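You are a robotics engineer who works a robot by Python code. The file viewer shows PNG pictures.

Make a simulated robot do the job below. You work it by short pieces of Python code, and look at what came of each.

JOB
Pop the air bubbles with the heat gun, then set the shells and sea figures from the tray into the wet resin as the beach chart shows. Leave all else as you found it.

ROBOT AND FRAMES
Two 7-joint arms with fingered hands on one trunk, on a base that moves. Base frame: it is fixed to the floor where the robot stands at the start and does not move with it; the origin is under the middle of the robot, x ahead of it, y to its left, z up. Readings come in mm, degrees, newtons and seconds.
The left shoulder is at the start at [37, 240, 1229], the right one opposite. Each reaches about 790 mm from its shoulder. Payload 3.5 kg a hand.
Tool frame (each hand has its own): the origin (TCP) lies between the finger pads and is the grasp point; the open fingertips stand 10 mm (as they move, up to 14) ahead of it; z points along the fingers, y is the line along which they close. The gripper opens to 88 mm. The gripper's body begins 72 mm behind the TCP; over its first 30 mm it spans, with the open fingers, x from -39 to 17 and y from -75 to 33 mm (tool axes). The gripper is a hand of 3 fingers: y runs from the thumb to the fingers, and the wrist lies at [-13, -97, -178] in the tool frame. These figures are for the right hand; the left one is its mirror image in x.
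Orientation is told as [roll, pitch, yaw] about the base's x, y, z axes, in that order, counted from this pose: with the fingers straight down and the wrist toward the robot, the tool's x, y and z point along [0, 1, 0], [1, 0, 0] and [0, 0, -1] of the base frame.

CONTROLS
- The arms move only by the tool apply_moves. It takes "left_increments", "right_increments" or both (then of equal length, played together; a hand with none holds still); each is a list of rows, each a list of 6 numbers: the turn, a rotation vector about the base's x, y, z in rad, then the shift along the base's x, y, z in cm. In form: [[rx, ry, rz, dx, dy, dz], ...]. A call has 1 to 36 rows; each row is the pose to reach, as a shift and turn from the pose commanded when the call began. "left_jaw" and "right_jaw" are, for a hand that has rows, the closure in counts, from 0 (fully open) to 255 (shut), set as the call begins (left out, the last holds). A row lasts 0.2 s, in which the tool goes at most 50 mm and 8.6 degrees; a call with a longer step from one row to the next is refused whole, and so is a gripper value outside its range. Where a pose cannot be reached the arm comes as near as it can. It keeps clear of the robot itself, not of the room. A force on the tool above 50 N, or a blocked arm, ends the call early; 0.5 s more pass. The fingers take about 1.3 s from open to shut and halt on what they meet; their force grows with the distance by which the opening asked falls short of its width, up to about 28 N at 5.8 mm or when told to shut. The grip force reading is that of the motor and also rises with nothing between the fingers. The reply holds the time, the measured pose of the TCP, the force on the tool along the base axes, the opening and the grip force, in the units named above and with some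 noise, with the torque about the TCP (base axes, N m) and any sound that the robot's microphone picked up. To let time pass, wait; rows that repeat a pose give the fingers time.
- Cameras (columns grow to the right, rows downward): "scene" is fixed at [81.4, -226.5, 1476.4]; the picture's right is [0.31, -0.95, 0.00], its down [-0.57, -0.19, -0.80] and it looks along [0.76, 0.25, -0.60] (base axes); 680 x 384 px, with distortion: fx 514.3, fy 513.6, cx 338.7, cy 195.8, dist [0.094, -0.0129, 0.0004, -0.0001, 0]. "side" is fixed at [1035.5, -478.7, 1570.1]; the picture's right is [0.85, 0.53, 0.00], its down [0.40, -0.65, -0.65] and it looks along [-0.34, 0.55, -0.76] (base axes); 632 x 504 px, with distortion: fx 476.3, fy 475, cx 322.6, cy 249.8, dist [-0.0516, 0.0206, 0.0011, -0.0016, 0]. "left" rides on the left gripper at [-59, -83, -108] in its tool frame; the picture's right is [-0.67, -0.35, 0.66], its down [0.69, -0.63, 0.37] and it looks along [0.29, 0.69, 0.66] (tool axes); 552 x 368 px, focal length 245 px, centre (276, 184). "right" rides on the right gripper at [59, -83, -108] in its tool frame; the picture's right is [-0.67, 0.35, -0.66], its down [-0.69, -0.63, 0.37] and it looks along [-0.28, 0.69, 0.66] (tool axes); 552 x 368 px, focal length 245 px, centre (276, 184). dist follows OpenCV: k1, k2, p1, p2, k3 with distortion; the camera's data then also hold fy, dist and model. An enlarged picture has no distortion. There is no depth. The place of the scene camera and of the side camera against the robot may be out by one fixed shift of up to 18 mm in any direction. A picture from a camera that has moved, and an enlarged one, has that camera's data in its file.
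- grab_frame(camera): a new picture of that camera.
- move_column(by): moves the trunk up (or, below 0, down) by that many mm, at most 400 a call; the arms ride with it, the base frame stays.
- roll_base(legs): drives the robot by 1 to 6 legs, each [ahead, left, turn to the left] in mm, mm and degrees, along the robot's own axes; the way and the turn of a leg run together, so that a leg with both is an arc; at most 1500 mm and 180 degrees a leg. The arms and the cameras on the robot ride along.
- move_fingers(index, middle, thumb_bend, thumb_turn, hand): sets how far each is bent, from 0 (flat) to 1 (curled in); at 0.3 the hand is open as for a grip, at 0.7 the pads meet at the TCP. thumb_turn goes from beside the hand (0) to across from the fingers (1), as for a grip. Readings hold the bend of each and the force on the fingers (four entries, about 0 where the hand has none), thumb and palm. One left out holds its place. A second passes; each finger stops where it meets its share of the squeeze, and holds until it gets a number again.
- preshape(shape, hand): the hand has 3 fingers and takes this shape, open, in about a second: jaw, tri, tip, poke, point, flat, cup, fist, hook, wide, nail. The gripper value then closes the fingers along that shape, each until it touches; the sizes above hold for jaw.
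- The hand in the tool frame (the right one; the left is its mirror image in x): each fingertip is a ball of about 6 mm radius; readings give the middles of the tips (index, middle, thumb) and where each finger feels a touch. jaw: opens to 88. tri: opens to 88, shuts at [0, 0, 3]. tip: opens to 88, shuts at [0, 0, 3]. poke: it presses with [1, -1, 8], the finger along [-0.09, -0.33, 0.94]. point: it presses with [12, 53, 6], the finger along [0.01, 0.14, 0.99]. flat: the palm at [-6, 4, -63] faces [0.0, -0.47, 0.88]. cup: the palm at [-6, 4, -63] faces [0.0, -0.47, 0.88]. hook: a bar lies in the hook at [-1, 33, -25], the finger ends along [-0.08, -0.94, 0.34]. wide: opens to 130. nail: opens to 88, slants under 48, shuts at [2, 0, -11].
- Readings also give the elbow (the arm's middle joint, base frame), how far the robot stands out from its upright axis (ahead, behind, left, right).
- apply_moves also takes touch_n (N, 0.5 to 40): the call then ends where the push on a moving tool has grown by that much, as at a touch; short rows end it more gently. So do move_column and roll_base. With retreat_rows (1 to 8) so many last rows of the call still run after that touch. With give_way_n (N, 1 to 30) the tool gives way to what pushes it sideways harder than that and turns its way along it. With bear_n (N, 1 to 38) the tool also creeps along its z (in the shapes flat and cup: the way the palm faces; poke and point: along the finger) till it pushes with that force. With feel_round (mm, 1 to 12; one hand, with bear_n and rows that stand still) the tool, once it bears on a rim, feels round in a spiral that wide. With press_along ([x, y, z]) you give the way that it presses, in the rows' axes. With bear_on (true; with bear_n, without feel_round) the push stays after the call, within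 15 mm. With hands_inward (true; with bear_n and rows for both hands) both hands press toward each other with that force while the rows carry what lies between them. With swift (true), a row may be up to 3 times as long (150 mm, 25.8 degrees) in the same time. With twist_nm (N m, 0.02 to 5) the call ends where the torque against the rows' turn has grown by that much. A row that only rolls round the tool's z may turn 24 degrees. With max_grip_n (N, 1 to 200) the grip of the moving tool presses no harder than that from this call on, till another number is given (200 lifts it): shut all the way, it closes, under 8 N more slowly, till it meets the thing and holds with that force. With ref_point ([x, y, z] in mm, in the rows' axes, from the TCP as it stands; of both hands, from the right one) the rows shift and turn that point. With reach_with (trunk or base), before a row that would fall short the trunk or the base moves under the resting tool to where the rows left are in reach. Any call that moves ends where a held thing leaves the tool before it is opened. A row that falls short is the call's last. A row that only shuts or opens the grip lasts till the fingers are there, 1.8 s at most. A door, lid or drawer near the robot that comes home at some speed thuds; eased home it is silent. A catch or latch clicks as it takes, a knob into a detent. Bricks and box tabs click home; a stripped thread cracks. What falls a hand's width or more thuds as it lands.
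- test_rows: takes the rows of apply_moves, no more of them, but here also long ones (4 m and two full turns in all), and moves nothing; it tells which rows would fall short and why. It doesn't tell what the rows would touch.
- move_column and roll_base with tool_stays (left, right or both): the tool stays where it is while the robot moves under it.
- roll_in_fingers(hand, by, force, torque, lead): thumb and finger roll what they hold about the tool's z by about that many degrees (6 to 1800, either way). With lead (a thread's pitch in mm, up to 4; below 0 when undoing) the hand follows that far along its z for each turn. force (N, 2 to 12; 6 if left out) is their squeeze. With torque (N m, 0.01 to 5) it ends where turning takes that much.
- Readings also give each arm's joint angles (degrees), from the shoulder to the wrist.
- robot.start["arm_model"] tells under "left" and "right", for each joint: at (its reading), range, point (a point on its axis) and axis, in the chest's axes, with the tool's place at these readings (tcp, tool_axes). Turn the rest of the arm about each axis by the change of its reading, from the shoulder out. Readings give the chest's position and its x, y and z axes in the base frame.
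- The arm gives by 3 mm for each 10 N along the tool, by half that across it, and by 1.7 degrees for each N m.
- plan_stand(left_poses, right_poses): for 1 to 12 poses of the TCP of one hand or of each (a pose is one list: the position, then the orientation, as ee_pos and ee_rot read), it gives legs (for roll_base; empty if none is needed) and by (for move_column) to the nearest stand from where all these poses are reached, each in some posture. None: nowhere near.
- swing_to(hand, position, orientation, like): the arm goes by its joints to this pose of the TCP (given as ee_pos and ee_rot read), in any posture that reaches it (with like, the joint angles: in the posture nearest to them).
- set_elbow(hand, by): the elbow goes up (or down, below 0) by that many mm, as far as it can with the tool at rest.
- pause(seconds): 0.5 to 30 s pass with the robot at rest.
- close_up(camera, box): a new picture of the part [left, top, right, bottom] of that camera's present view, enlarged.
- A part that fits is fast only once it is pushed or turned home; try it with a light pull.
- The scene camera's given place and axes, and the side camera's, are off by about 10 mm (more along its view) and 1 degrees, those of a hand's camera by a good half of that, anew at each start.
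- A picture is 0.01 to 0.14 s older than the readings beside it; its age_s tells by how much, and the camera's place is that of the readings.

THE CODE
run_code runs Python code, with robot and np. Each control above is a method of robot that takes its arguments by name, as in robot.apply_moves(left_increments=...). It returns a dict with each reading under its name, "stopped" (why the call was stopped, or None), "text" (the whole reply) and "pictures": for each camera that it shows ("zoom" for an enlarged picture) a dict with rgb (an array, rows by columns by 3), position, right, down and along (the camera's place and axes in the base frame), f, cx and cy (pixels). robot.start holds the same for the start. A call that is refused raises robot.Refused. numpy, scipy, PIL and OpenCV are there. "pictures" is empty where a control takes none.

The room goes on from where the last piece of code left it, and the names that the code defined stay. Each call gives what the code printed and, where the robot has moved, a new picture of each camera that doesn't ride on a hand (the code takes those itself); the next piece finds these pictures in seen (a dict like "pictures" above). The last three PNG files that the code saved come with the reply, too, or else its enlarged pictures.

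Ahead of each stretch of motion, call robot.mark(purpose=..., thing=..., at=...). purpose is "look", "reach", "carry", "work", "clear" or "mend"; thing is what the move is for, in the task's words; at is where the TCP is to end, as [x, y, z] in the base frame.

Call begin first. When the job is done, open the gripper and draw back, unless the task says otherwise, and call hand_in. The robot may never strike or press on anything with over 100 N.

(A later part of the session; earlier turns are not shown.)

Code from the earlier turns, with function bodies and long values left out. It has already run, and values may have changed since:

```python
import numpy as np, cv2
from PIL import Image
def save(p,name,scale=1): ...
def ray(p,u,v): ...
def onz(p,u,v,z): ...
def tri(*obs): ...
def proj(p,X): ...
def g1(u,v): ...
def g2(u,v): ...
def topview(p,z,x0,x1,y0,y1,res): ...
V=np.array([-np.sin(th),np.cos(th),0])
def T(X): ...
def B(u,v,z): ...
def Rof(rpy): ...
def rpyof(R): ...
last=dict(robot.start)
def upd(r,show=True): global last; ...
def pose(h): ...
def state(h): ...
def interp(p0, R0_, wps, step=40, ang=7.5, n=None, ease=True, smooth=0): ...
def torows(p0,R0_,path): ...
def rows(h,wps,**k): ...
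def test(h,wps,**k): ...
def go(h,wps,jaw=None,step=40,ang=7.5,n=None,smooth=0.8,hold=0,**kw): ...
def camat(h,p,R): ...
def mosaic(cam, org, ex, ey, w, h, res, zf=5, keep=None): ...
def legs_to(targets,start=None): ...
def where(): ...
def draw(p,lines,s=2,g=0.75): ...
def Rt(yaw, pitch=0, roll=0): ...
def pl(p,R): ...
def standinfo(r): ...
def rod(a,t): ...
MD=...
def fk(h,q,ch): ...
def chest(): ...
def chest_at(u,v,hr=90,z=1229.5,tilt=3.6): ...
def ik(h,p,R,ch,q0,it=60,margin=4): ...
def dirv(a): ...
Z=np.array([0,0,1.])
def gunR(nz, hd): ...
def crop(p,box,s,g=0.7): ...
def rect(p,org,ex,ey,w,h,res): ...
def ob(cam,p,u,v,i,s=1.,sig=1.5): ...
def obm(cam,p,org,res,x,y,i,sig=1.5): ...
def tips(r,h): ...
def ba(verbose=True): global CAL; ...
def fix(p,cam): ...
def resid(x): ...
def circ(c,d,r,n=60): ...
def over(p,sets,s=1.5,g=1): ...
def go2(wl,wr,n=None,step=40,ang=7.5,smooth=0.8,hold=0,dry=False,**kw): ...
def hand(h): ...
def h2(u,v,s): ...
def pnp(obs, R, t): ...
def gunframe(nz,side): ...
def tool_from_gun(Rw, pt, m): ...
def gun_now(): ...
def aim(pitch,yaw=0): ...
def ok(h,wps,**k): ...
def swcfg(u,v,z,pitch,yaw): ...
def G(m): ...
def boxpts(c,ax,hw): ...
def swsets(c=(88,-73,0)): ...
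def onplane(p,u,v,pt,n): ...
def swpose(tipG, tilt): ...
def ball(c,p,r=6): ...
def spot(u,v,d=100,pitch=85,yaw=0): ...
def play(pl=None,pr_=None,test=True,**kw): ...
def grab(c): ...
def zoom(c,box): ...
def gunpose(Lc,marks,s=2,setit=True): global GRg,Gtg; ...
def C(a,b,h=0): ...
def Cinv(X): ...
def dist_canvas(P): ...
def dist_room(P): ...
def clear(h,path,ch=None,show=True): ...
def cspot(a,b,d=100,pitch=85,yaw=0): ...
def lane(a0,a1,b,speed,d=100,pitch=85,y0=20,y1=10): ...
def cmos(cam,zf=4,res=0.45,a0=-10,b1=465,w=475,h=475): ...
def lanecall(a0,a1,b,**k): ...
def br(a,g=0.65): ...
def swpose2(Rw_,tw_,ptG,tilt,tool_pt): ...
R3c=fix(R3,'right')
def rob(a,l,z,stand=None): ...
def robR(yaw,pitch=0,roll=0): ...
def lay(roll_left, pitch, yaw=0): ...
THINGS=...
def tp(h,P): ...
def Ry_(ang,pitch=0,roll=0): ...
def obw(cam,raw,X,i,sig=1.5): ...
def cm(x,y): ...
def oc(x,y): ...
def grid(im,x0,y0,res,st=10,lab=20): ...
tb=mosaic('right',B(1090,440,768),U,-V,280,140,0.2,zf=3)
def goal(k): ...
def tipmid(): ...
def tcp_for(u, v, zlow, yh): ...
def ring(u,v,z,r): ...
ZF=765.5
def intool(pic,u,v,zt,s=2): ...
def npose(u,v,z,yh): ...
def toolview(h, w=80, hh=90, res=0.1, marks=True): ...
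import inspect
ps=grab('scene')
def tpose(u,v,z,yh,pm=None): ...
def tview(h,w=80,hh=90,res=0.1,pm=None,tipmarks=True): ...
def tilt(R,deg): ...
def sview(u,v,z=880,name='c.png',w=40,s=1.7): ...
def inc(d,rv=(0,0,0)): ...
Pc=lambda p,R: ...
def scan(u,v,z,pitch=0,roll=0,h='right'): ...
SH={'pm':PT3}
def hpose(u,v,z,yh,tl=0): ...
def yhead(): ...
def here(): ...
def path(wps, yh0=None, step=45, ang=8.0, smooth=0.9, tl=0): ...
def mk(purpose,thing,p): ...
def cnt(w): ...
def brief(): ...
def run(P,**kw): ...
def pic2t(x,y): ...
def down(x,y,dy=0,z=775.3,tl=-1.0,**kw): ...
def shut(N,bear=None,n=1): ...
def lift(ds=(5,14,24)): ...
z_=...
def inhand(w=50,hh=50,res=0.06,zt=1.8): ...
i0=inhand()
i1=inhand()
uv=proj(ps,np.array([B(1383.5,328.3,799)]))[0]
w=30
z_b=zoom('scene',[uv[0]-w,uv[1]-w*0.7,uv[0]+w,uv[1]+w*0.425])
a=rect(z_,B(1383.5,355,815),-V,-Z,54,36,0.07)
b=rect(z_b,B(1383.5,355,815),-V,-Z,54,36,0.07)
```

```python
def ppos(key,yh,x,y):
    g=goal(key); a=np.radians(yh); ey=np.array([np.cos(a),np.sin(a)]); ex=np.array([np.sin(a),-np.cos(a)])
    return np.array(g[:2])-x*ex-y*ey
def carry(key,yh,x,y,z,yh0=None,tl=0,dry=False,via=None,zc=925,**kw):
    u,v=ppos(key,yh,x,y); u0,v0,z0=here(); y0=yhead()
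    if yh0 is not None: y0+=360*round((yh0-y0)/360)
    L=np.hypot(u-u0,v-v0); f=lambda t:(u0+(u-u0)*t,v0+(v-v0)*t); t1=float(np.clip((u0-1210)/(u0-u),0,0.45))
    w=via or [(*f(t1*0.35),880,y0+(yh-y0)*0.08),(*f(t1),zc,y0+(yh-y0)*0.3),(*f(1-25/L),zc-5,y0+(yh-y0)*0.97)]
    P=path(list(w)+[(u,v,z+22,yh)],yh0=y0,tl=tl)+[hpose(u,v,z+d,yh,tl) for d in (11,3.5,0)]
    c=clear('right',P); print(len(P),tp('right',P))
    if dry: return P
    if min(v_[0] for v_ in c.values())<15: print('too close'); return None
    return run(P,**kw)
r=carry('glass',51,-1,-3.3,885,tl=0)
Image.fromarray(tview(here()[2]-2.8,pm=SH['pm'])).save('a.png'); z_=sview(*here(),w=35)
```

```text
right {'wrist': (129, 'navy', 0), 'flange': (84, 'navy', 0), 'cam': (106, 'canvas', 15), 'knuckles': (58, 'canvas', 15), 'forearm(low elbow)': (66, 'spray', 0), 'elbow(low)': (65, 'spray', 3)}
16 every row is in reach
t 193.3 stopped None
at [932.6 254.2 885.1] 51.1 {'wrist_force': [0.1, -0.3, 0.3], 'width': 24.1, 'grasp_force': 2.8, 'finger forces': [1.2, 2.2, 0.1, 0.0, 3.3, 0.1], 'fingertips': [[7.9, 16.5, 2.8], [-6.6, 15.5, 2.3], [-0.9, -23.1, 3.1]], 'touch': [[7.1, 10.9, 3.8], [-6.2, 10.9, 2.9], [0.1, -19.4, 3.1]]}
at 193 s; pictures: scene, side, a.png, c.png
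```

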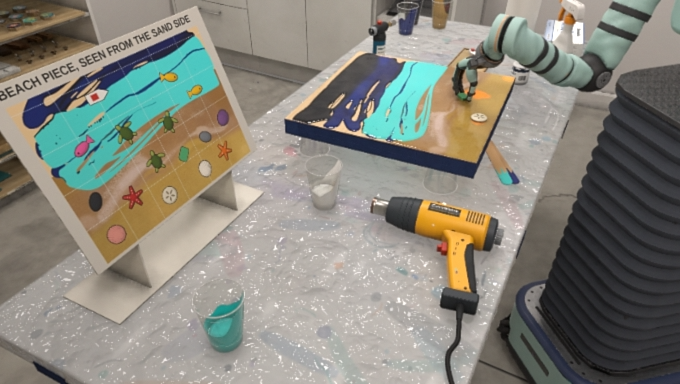

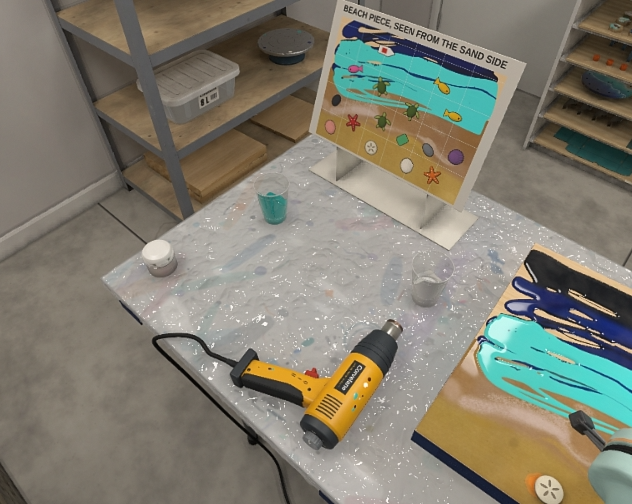

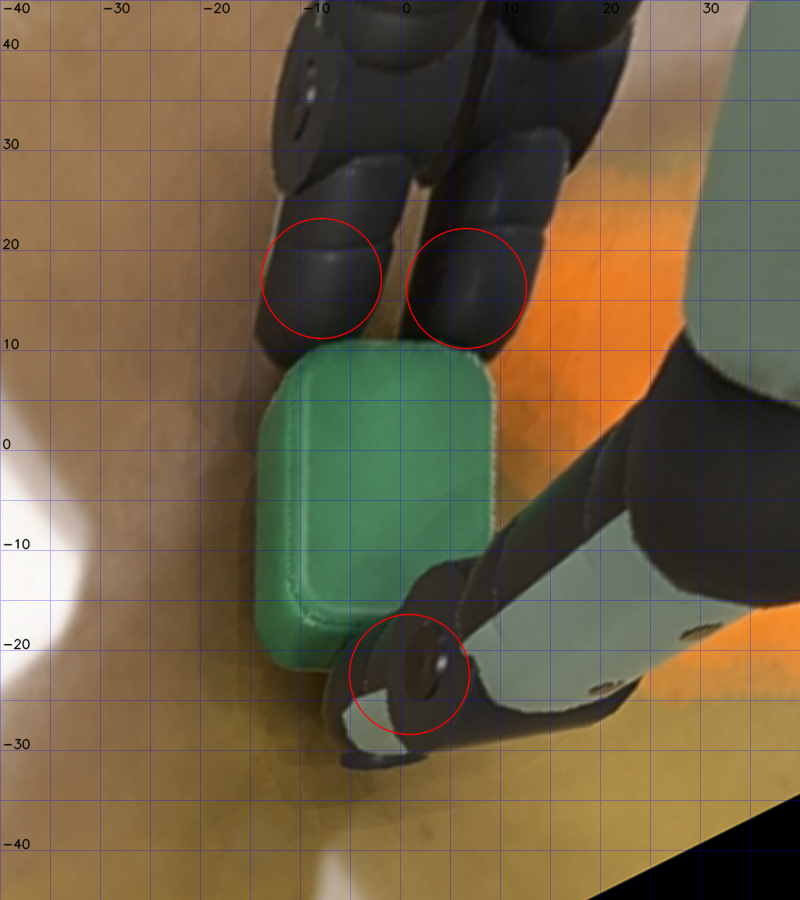

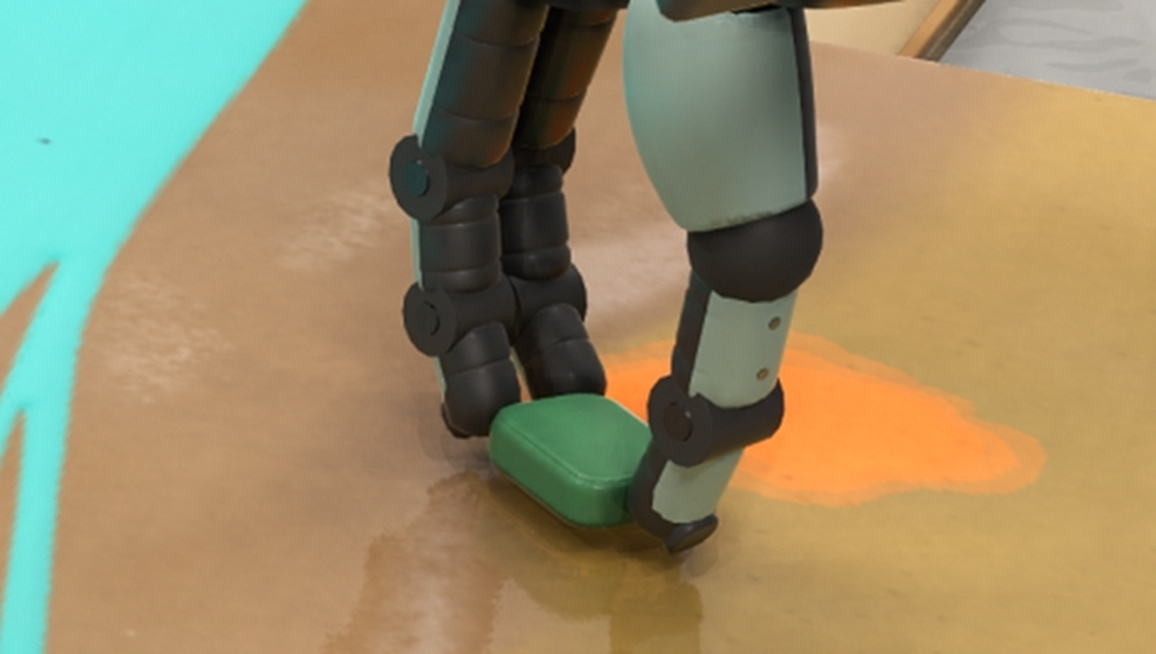

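```python
def release(w,thing,dz=0):
    mk('clear',thing,pose('right')[0]+Z*25)
    if dz: upd(robot.apply_moves(right_increments=[inc(-Z*dz)]))
    r=upd(robot.apply_moves(right_increments=[[0]*6],right_jaw=cnt(w))); brief()
release(36,'green sea glass')
Image.fromarray(tview(877,pm=SH['pm'])).save('a.png'); z_=sview(*here(),w=35)
Image.fromarray(grid(tb,1090,440,0.2)).save('b.png')
```

```text
t 194.7 stopped None
at [932.5 254.2 885.2] 51.1 {'wrist_force': [-0.4, 0.3, 0.1], 'width': 34.6, 'grasp_force': 0.0, 'finger forces': [0.0, 0.0, 0.1, 0.0, 0.0, 0.0], 'fingertips': [[7.3, 23.8, 3.4], [-6.2, 24.7, 4.2], [0.8, -25.2, 2.8]], 'touch': [[7.1, 10.9, 3.8], [-6.2, 10.9, 2.9], [0.1, -19.4, 3.1]]}
at 195 s; pictures: scene, side, a.png, c.png, b.png
```

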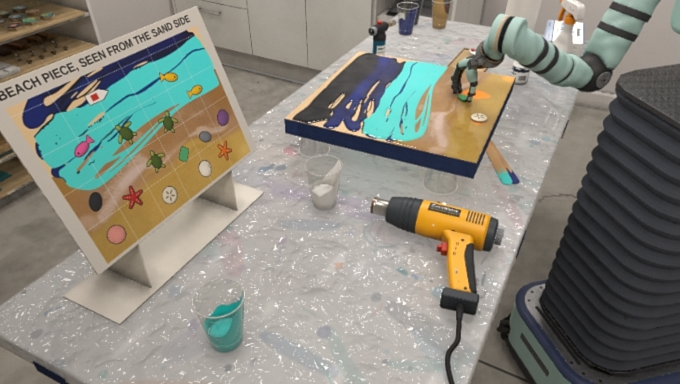

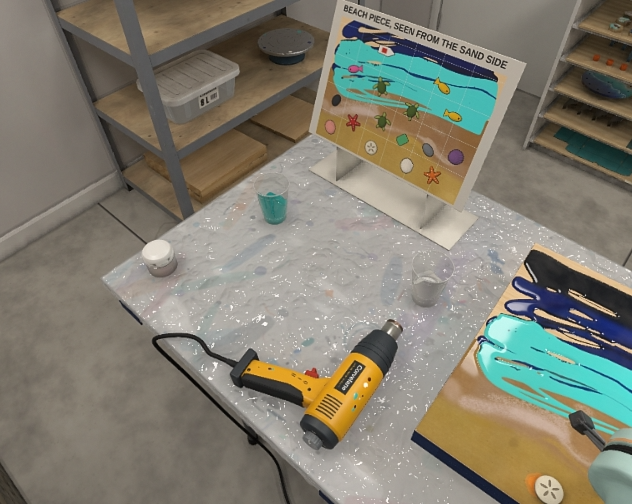

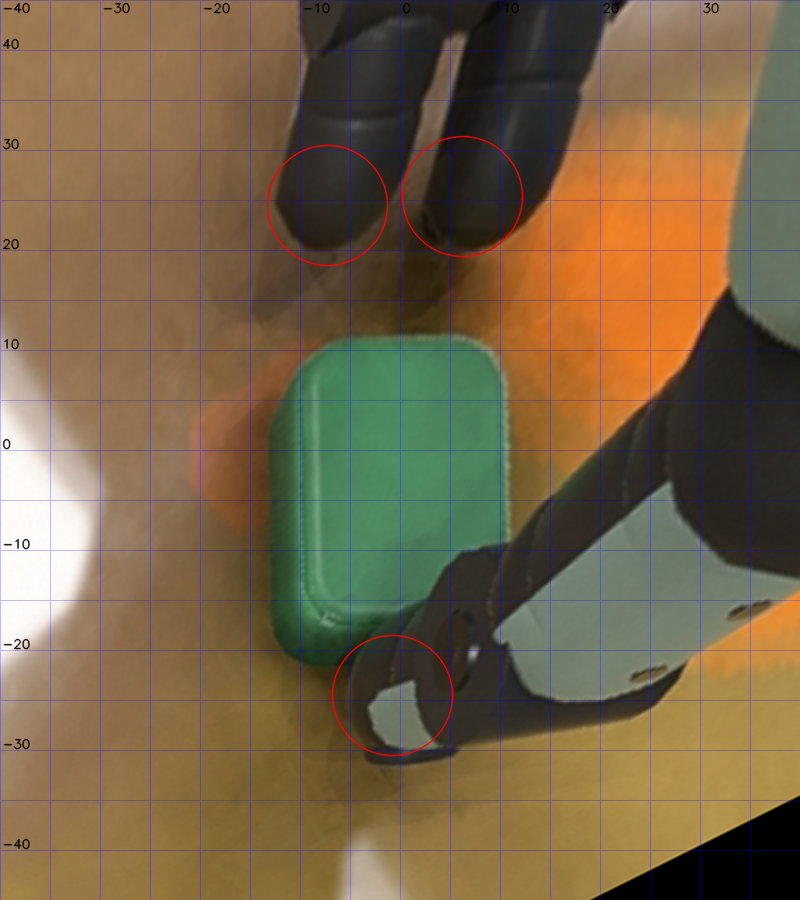

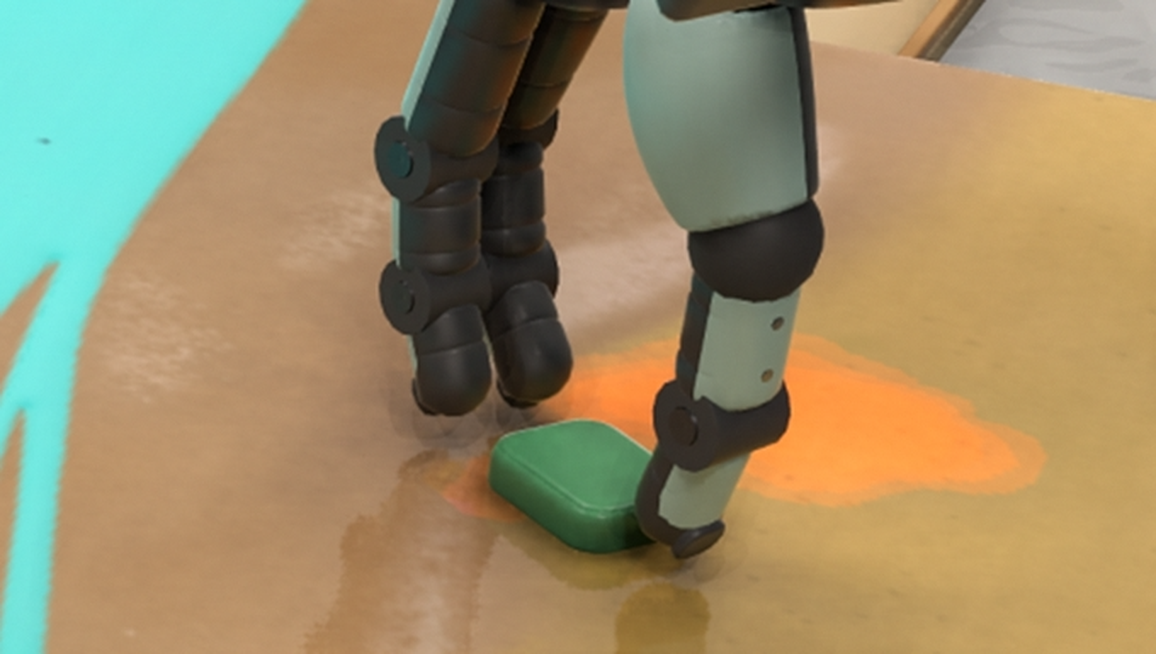

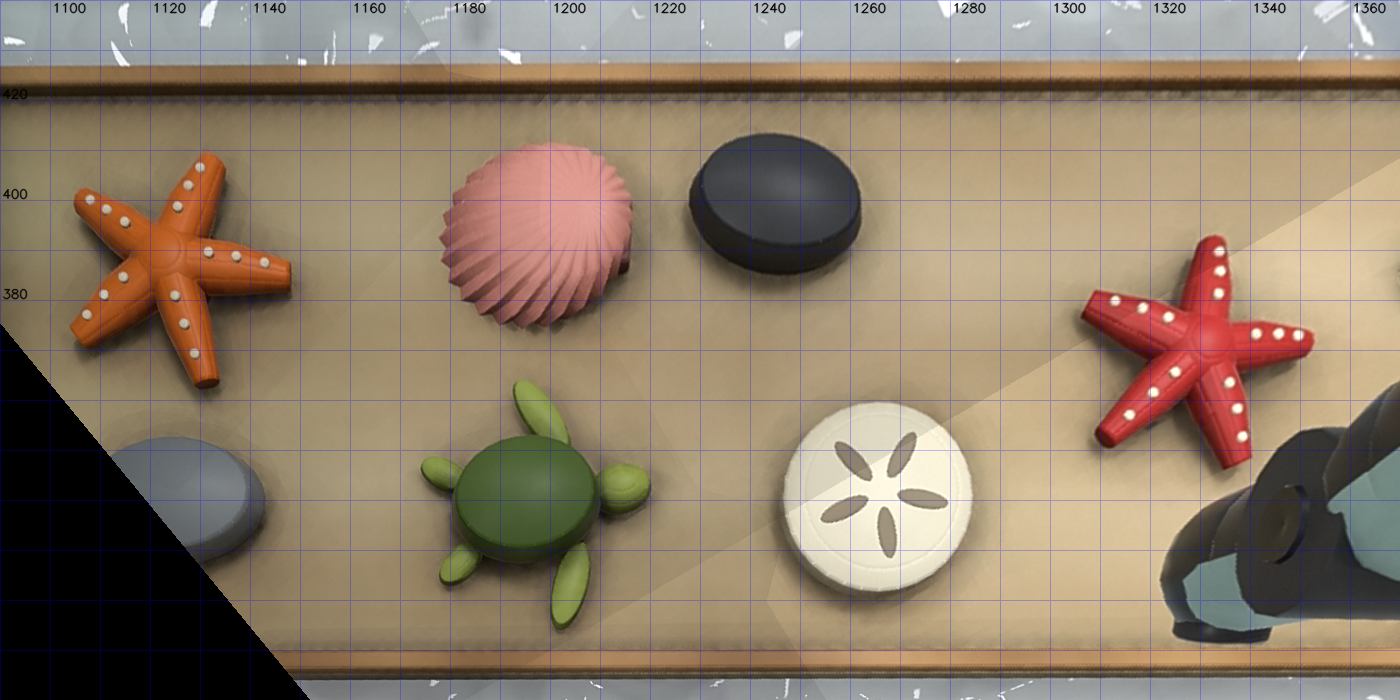

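```python
def reach(thing,u,v,yh,w,zh=788,yh0=None,zc=930,via=None,dry=False,zg=775,minc=15):
    u0,v0,z0=here(); y0=yhead()
    if yh0 is not None: y0+=360*round((yh0-y0)/360)
    L=np.hypot(u-u0,v-v0); f=lambda t:(u0+(u-u0)*t,v0+(v-v0)*t); t1=float(np.clip((1200-u0)/(u-u0),0.3,0.9))
    wp=via or [(u0,v0,z0+22,y0),(*f(35/L),zc-5,y0+(yh-y0)*0.06),(*f(t1),zc,y0+(yh-y0)*0.7),(*f(t1+(1-t1)*0.8),860,y0+(yh-y0)*0.96)]
    P=path(list(wp)+[(u,v,zh+22,yh),(u,v,zh,yh)],yh0=y0); c=clear('right',P+[hpose(u,v,zg,yh)]); t=tp('right',P+[hpose(u,v,zg,yh)]); print(len(P),t)
    if dry: return P
    if min(v_[0] for v_ in c.values())<minc or not t.startswith('every'): print('not run'); return None
    mk('reach',thing,hpose(u,v,zg,yh)[0])
    return run(P,right_jaw=cnt(w))
# is the later place reachable?
Pa=reach('yellow fish',1472,338,94,34,dry=True)
g=goal('Y2')
for yh in (260,274):
    print(yh,robot.test_rows(right_increments=torows(*pose('right'),[hpose(1472,338,790,94),hpose(1400,340,925,120),hpose(1200,350,925,190),hpose(g[0],g[1],920,yh),hpose(g[0],g[1],883,yh)]))['text'][:600])
```

```text
right {'wrist': (13, 'spray', 14), 'flange': (54, 'spray', 12), 'cam': (54, 'navy', 16), 'knuckles': (59, 'table', 16), 'forearm(low elbow)': (-46, 'spray', 15), 'elbow(low)': (55, 'spray', 16)}
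16 every row is in reach
260 right hand would fall short: row 4, 5 (row 4: joint 6, 7 at its end (1 is at the shoulder); short by 79.0 mm and 137.0 degrees; another posture of the arm reaches the last pose; with reach_with the robot looks for a place from which the rows are in reach)
right fingertips at the last pose, as now bent (base frame): [[1409.0, -63.0, 879.0], [1395.0, -58.0, 878.0], [1418.0, -14.0, 879.0]]
274 right hand would fall short: row 4, 5 (row 4: joint 6, 7 at its end (1 is at the shoulder); short by 74.0 mm and 123.0 degrees; another posture of the arm reaches the last pose; with reach_with the robot looks for a place from which the rows are in reach)
right fingertips at the last pose, as now bent (base frame): [[1416.0, -62.0, 879.0], [1401.0, -61.0, 878.0], [1413.0, -13.0, 879.0]]
at 195 s; pictures: scene, side
```

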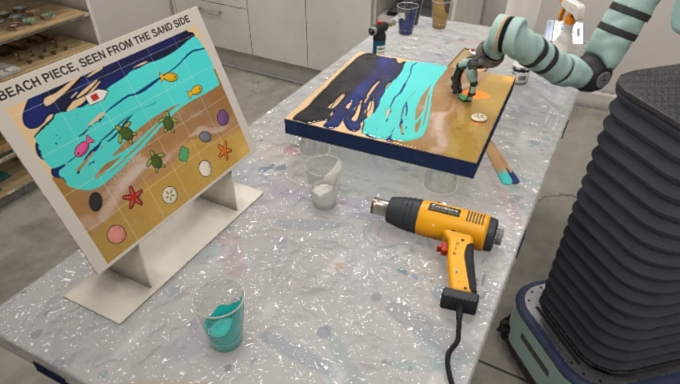

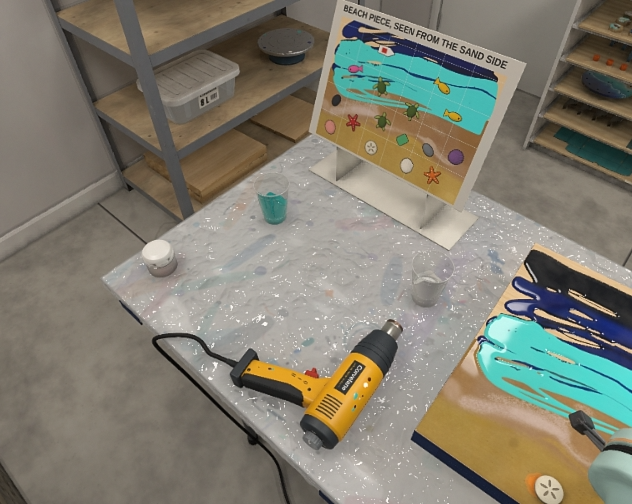

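```python
def swivel(E=None,p=None,R=None):
    ch=chest(); S=ch[0]+ch[1]@MD['right']['P'][1]
    if p is None: p,R=pose('right'); E=np.array(last['right_elbow'])
    W=p+R@np.array([-13,-97,-178]); d=W-S; L=np.linalg.norm(d); e=d/L; dn=-Z+e*e[2]; dn/=np.linalg.norm(dn); sd=np.cross(e,dn)
    x=np.array(E)-S; return round(float(np.degrees(np.arctan2(x@sd,x@dn)))),np.round(T(E)),round(L)
print(swivel(), T(chest()[0]+chest()[1]@MD['right']['P'][1]))
print(swivel([1590.0,-305.7,1020.4],np.array([1313.8,-154.9,921.9]),Rof([0,0,87.3])))
print(swivel([1493.8,-311.6,975.7],np.array([1200.9,-176.7,871.6]),Rof([0,0,93.3])))
uv=proj(ps,np.array([B(1470,118,900)]))[0]; zsp=zoom('scene',[uv[0]-70,0,uv[0]+70,79]); 
print(uv)
def hp(u,v,z): return B(u,v,z)
sets=[(np.array([B(1470,118,z) for z in range(760,990,4)]),(255,0,0)),(ring(1470,118,982,62),(0,0,255)),(ring(1470,118,860,45),(0,255,0))]
Image.fromarray(over(zsp,sets,2)).save('a.png'); Image.fromarray(over(R3c,sets,2)).save('b.png')
```

```text
(1, array([1072.,   -3.,  940.]), 389) [1145.2  -64.5 1225.9]
(-54, array([1257.,  129., 1020.]), 286)
(-41, array([1163.,  107.,  976.]), 353)
[564.5  27.7]
at 195 s; pictures: a.png, b.png
```

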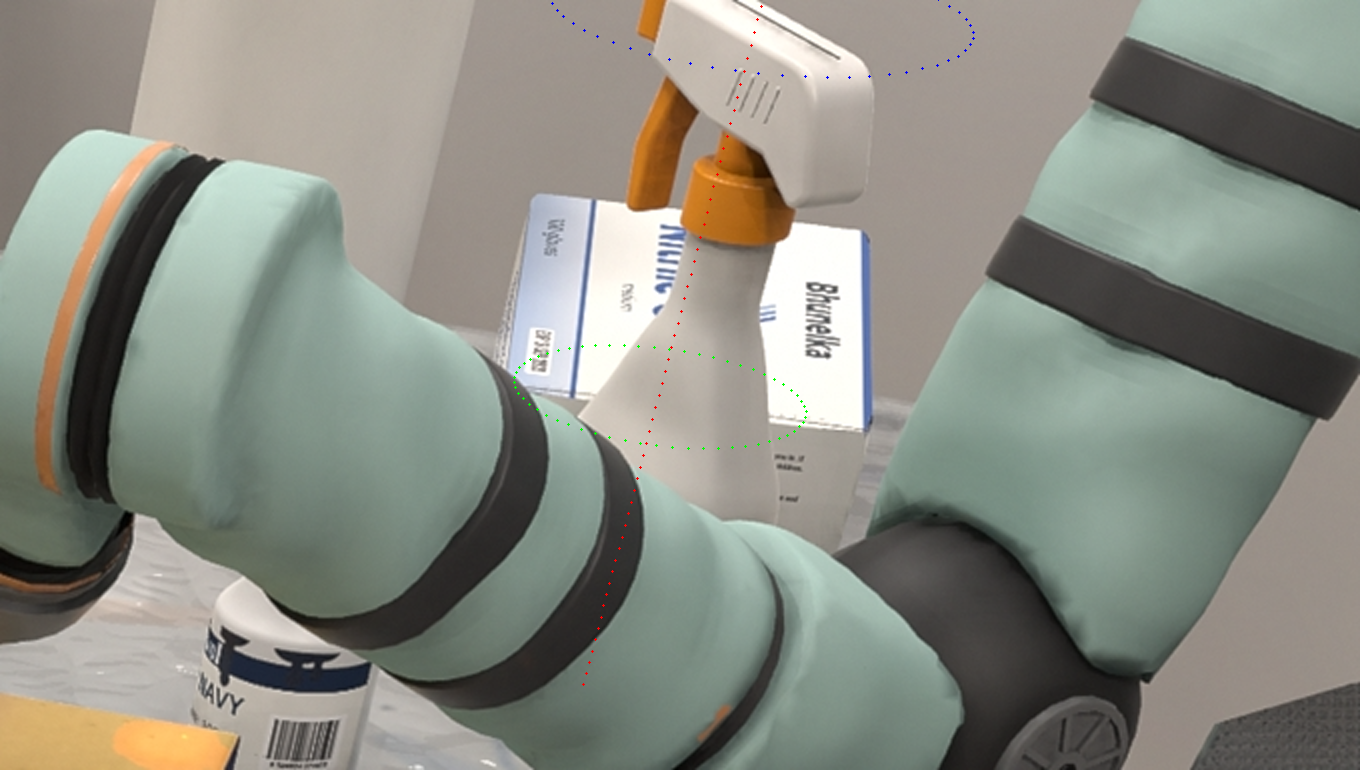

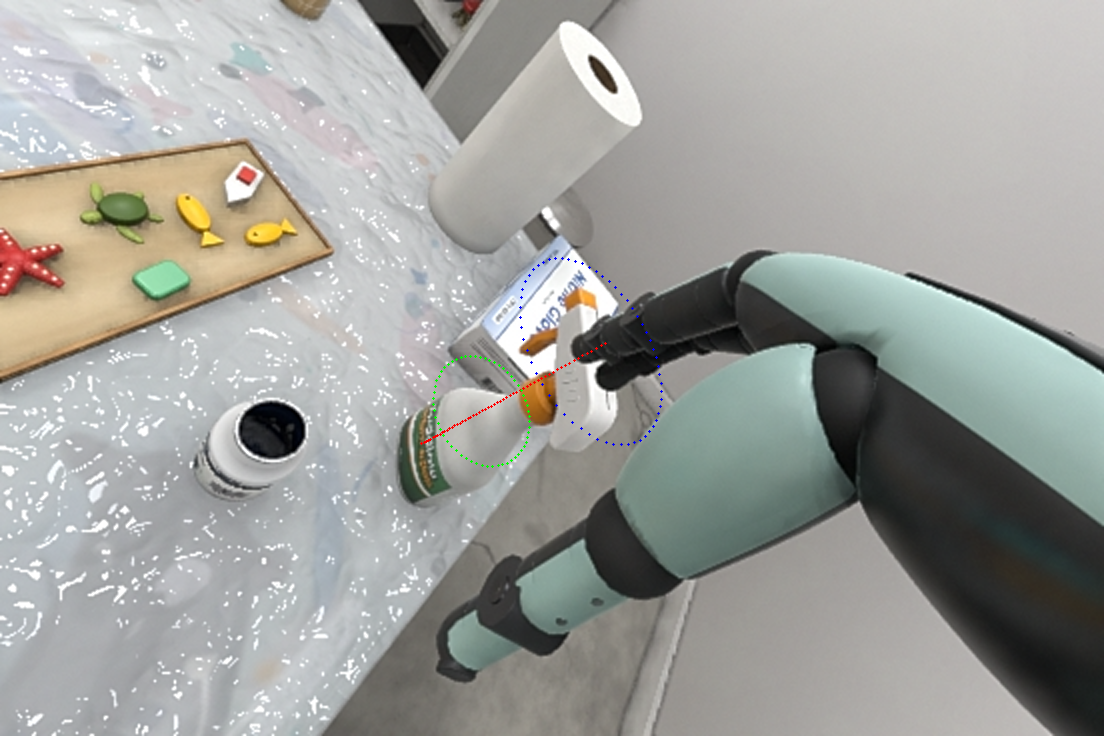

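```python
for nm,a,b in [('nozzle',(648,12),(578,303)),('back',(842,95),(598,415)),('collar',(738,200),(540,398))]:
    X,e=tri((zsp,*h2(*a,2)),(R3c,*h2(*b,2))); print(nm,np.round(T(X)),e)
```

```text
nozzle [1488.  149.  974.] [3.6, 3.6]
back [1446.   86.  969.] [0.5, 0.5]
collar [1456.  109.  929.] [0.4, 0.4]
at 195 s; pictures: none, as the robot has not moved
```

```python
THINGS[:]=[t for t in THINGS if t[0]!='spray']+[('spray',1457,110,44,885),('sprayh1',1448,88,18,985),('sprayh2',1467,118,18,985),('sprayh3',1488,149,16,985)]
src=inspect.getsource(clear).replace('(-0.7,-0.35,0,0.35,0.7)','(-1.0,-0.7,-0.35,0,0.35,0.7)'); exec(src)
_b=brief
def brief():
    _b(); print('  elbow',swivel())
r=reach('yellow fish',1478,339,4,53,zh=789)
Image.fromarray(tview(ZF+5,pm=SH['pm'])).save('a.png'); save(grab('right'),'b.png',2); z_=sview(*here(),w=35)
```

```text
right {'wrist': (97, 'navy', 16), 'flange': (85, 'navy', 16), 'cam': (107, 'table', 16), 'knuckles': (59, 'table', 16), 'forearm(low elbow)': (34, 'sprayh1', 14), 'elbow(low)': (42, 'sprayh1', 8)}
16 every row is in reach
t 198.5 stopped None
at [1482.1  339.   787.8] 3.9 {'wrist_force': [-0.5, 0.4, -0.4], 'width': 52.6, 'grasp_force': 0.1, 'finger forces': [0.1, 0.0, 0.0, 0.0, 0.1, 0.0], 'fingertips': [[7.5, 31.8, 2.7], [-7.0, 31.9, 3.5], [0.4, -33.1, 3.0]], 'touch': [[7.1, 10.9, 3.8], [-6.2, 10.9, 2.9], [0.1, -19.4, 3.1]]}
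  elbow (-42, array([1324.,   39.,  998.]), 522)
at 199 s; pictures: scene, side, a.png, b.png, c.png
```

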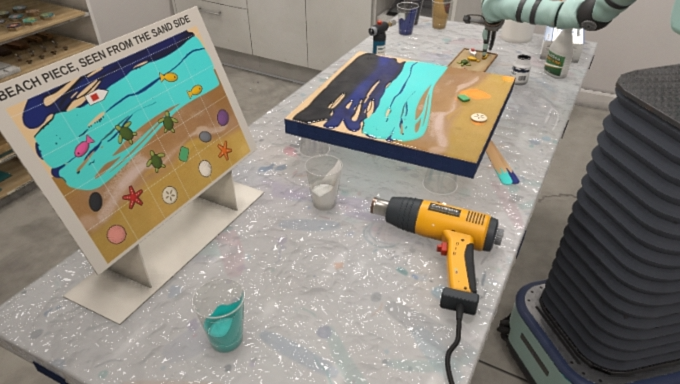

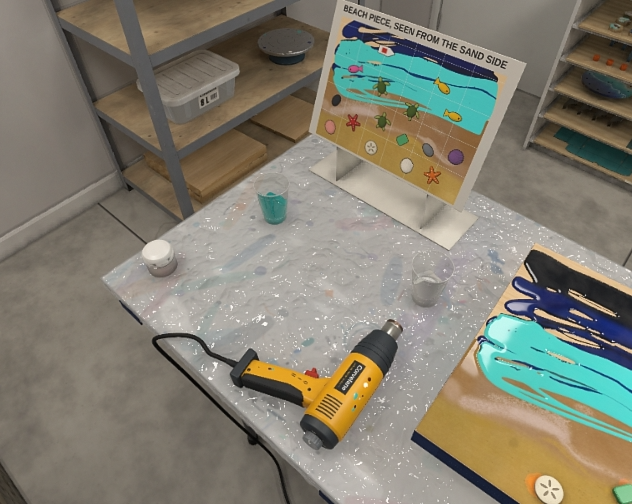

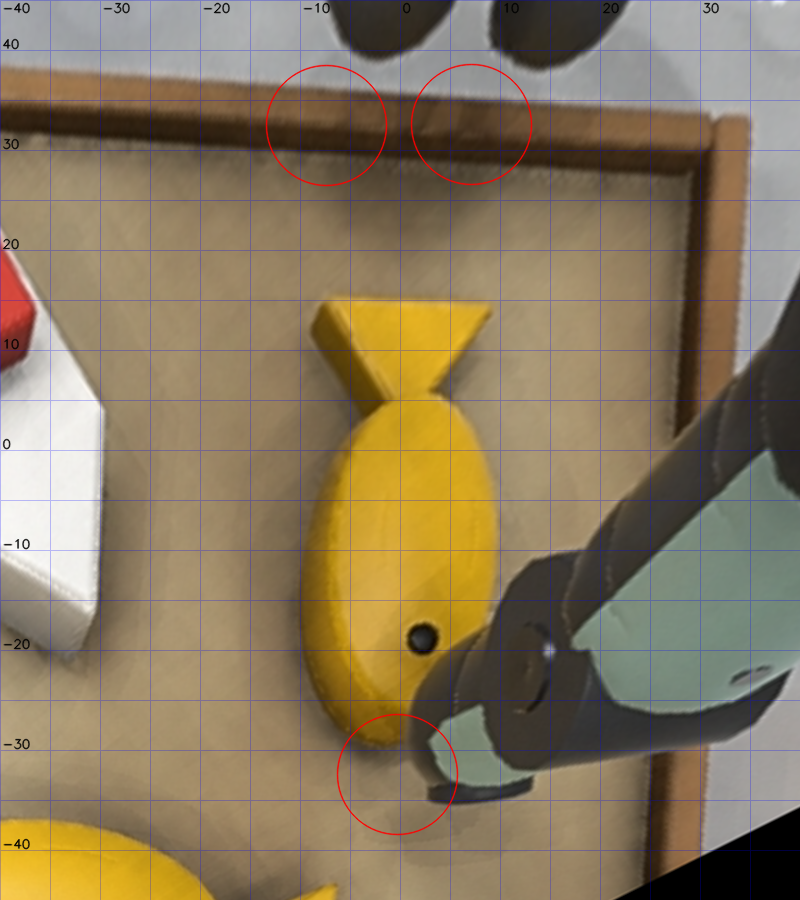

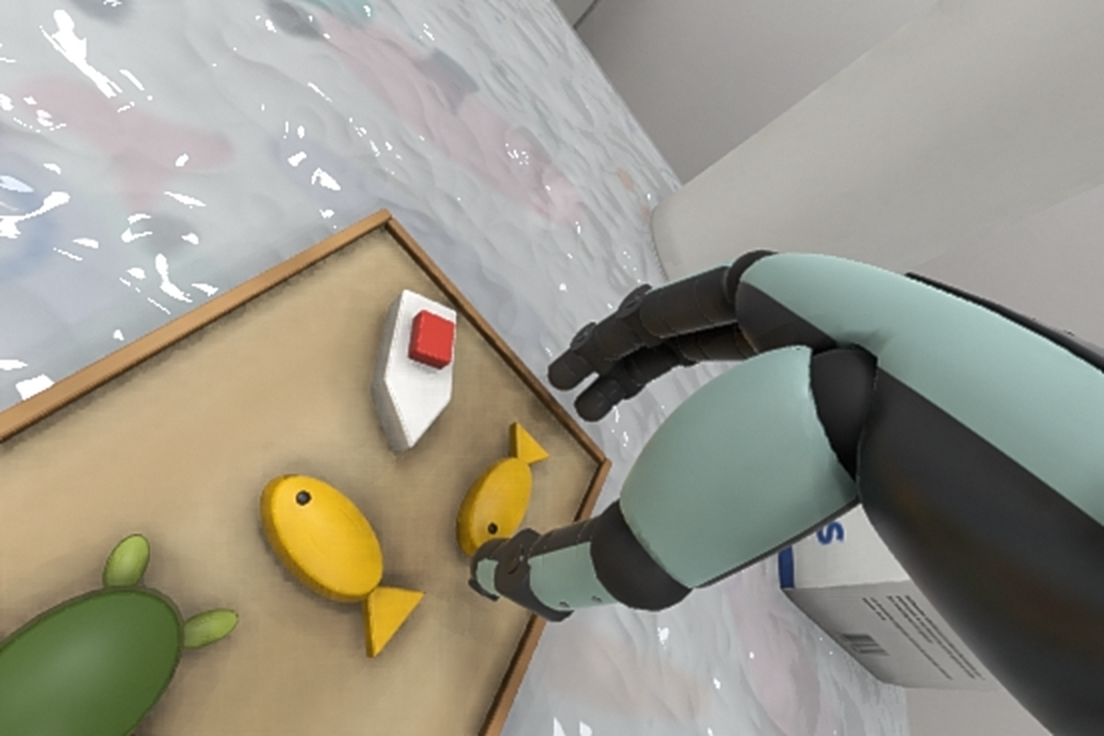

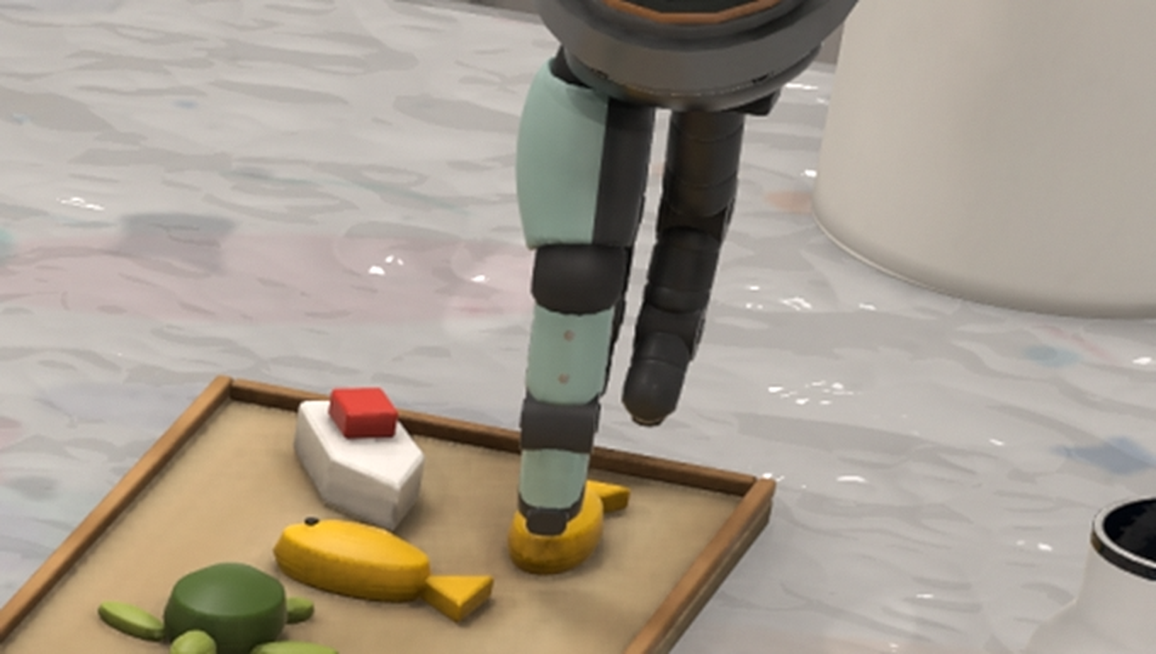

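```python
r=down(0.5,-6.2,-1,z=775.2,tl=0,right_jaw=cnt(49))
r=shut(1.5,bear=1.5,n=2)
Image.fromarray(tview(here()[2]-5,pm=SH['pm'])).save('a.png')
if last['right_grasp_force']>0.8 and last['right_width']>33:
    u0,v0,z0=here(); mk('carry','yellow fish',hpose(1272,356,776,74)[0])
    P=[hpose(u0,v0,z0+4,3),hpose(u0,v0,z0+11,3)]
    W=[(1440,336,790,10),(1395,334,791,18),(1355,334,791,26),(1325,336,791,34),(1302,340,791,42),(1287,345,790,50),(1278,350,789,58),(1274,354,786,66),(1272,356,781,72),(1272,356,777,74)]
    P+=[hpose(*w) for w in W]; clear('right',P)
    r=run(P)
    Image.fromarray(tview(here()[2]-5,pm=SH['pm'])).save('b.png')
```

```text
t 199.5 stopped None
at [1473.4  337.1  776.1] 3.0 {'wrist_force': [0.6, -0.9, 0.5], 'width': 49.7, 'grasp_force': 0.1, 'finger forces': [0.0, 0.7, 0.0, 0.1, 0.8, 0.1], 'fingertips': [[6.5, 30.3, 2.9], [-7.0, 31.1, 2.5], [-0.1, -30.6, 2.7]], 'touch': [None, [-10.8, 30.1, 10.5], [3.3, -35.3, 10.5]]}
  elbow (-42, array([1321.,   44.,  993.]), 524)
t 200.4 stopped None
at [1473.5  337.1  776.2] 3.0 {'wrist_force': [-0.2, 0.0, 2.4], 'width': 39.9, 'grasp_force': 1.4, 'finger forces': [0.5, 0.8, 0.0, 0.1, 2.2, 0.0], 'fingertips': [[7.9, 23.9, 3.8], [-7.3, 22.6, 3.1], [0.3, -29.9, 2.5]], 'touch': [[10.3, 23.2, 8.2], [-6.5, 19.5, 4.8], [2.3, -28.2, 6.6]]}
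  elbow (-42, array([1321.,   44.,  993.]), 524)
right {'wrist': (88, 'navy', 11), 'flange': (62, 'navy', 3), 'cam': (57, 'canvas', 8), 'knuckles': (61, 'table', 11), 'forearm(low elbow)': (34, 'sprayh1', 1), 'elbow(low)': (42, 'sprayh1', 1)}
t 201.6 stopped stopped in row 4 (right hand): the held thing left the tool; the commanded pose is now the measured one
at [1467.9  339.3  786.7] 4.7 {'wrist_force': [-0.1, 0.3, 0.0], 'width': 20.4, 'grasp_force': 0.2, 'finger forces': [0.0, 0.1, 0.0, 0.0, 0.1, 0.0], 'fingertips': [[6.8, 15.1, 4.1], [-6.8, 17.0, 4.2], [0.2, -19.1, 3.1]], 'touch': [[10.3, 23.2, 8.2], [-6.5, 19.5, 4.8], [2.3, -28.2, 6.6]]}
  elbow (-41, array([1321.,   40.,  994.]), 515)
at 202 s; pictures: scene, side, a.png, b.png
```

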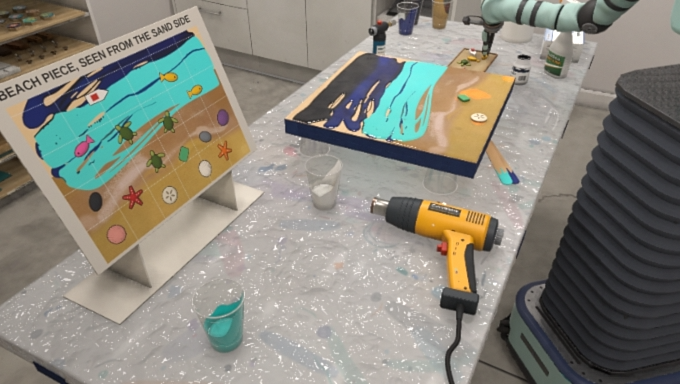

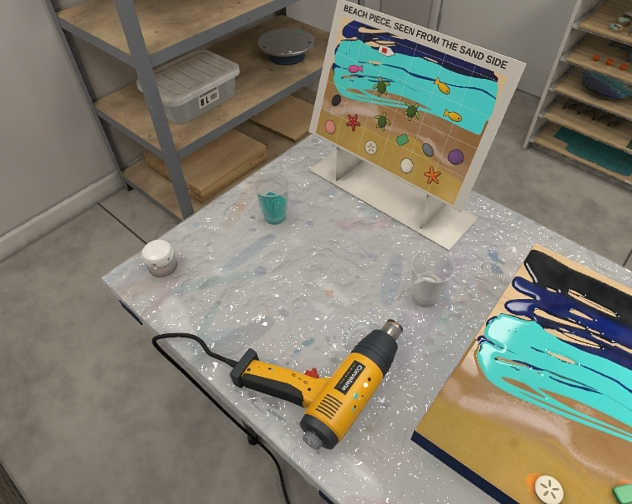

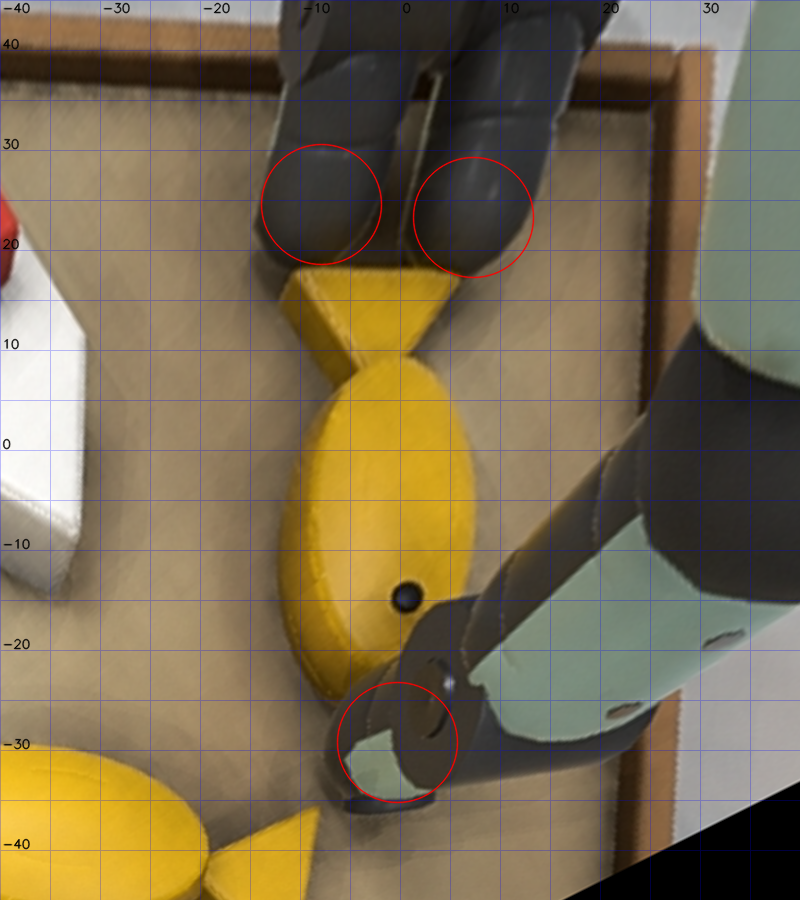

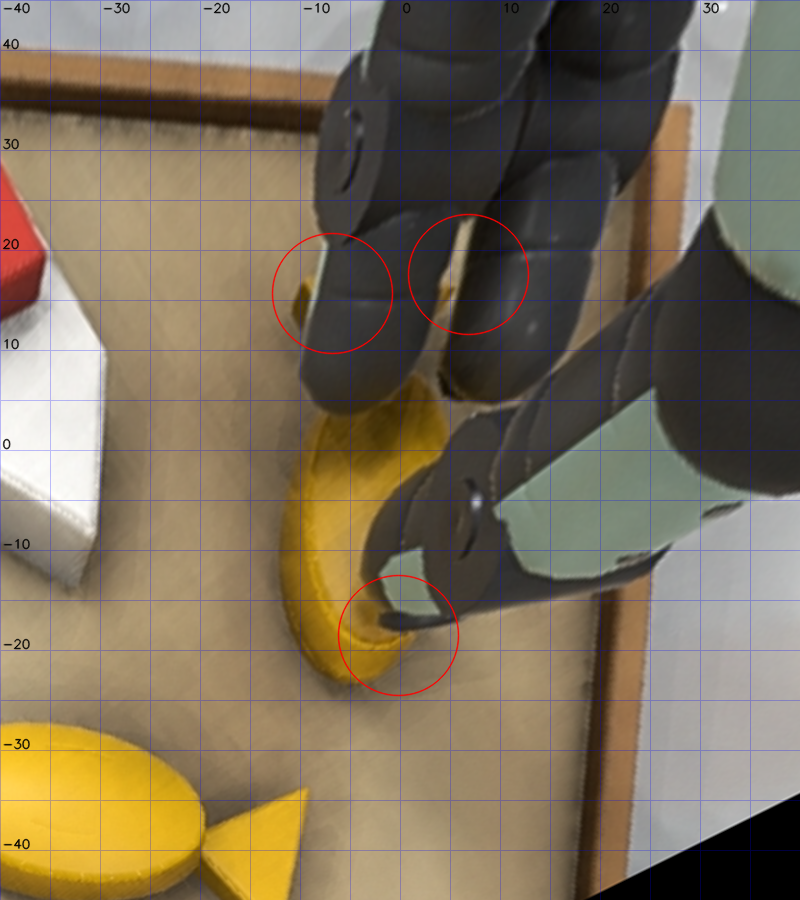

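```python
SH['pm']=np.array([-0.5,-1.2,0])
P=reach('turtle',1399,384,93,36,zh=791,via=[(1462,342,803,8),(1405,380,812,80)],dry=True)
for yh in (80,93):
    for sw in (-45,0):
        p,R=hpose(1399,384,775,yh); ch=chest(); S=ch[0]+ch[1]@MD['right']['P'][1]; W=p+R@np.array([-13,-97,-178]); d=W-S; L=np.linalg.norm(d); e=d/L; a=(302.5**2-287.4**2+L*L)/(2*L); rr=np.sqrt(302.5**2-a*a); dn=-Z+e*e[2]; dn/=np.linalg.norm(dn); sd=np.cross(e,dn)
        E=S+e*a+rr*(dn*np.cos(np.radians(sw))+sd*np.sin(np.radians(sw))); dd=dist_room(np.linspace(E,W,20))
        print(yh,sw,np.round(T(E)),{k:round(v.min()) for k,v in dd.items() if v.min()<150})
```

```text
right {'wrist': (89, 'navy', 13), 'flange': (86, 'navy', 13), 'cam': (64, 'navy', 13), 'knuckles': (59, 'table', 13), 'forearm(low elbow)': (10, 'sprayh1', 12), 'elbow(low)': (42, 'sprayh1', 0)}
13 every row is in reach
80 -45 [1330.   11.  995.] {'navy': 121, 'spray': 106, 'sprayh1': 80, 'sprayh2': 91, 'sprayh3': 107}
80 0 [1230.   52.  958.] {'navy': 112, 'spray': 129, 'sprayh1': 140, 'sprayh2': 139, 'sprayh3': 140}
93 -45 [1334.   18. 1001.] {'navy': 125, 'spray': 104, 'sprayh1': 71, 'sprayh2': 80, 'sprayh3': 93}
93 0 [1243.   61.  966.] {'navy': 115, 'spray': 121, 'sprayh1': 129, 'sprayh2': 126, 'sprayh3': 126}
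at 202 s; pictures: scene, side
```

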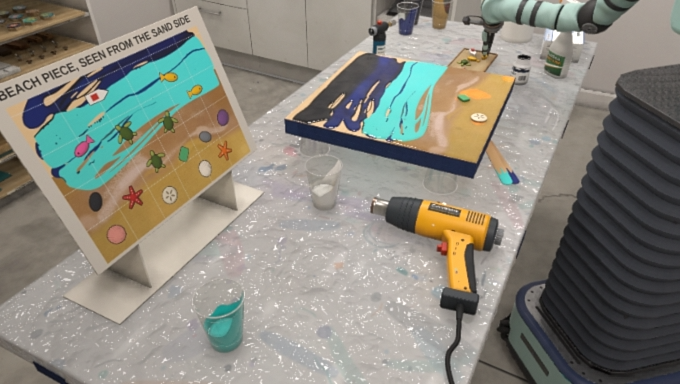

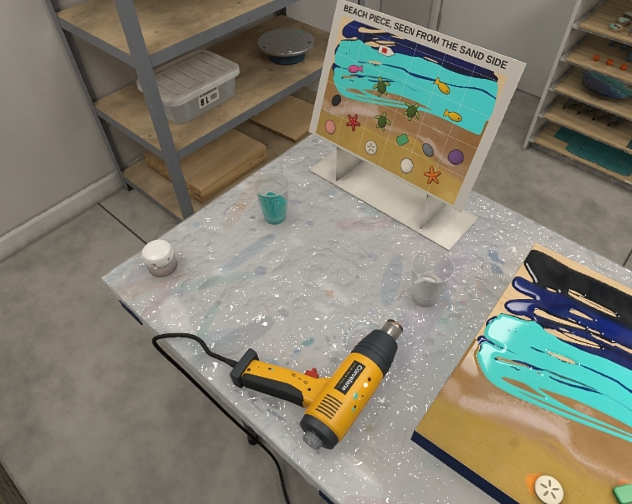

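```python
mk('reach','turtle',hpose(1399,384,775,93)[0])
r=run(path([(1460,343,800,8),(1405,378,810,62)]),right_jaw=cnt(60))
if swivel()[0]>-48:
    r=upd(robot.preshape(shape='tip',hand='right'))
    r=run(path([(1399,384,805,85),(1399,384,792,93)]),right_jaw=cnt(35))
    Image.fromarray(tview(ZF+7,pm=SH['pm'])).save('a.png'); save(grab('right'),'b.png',2); z_=sview(*here(),w=35)
```

```text
t 205.1 stopped None
at [1403.4  376.1  810.1] 61.8 {'wrist_force': [-0.2, -0.1, -0.4], 'width': 62.6, 'grasp_force': 0.0, 'finger forces': [0.0, 0.0, 0.1, 0.1, 0.1, 0.0], 'fingertips': [[8.0, 34.5, 3.6], [-7.1, 36.0, 3.5], [-0.5, -35.9, 2.9]], 'touch': [[10.3, 23.2, 8.2], [-6.5, 19.5, 4.8], [2.3, -28.2, 6.6]]}
  elbow (-65, array([1382.,    3., 1035.]), 477)
at 205 s; pictures: scene, side
```

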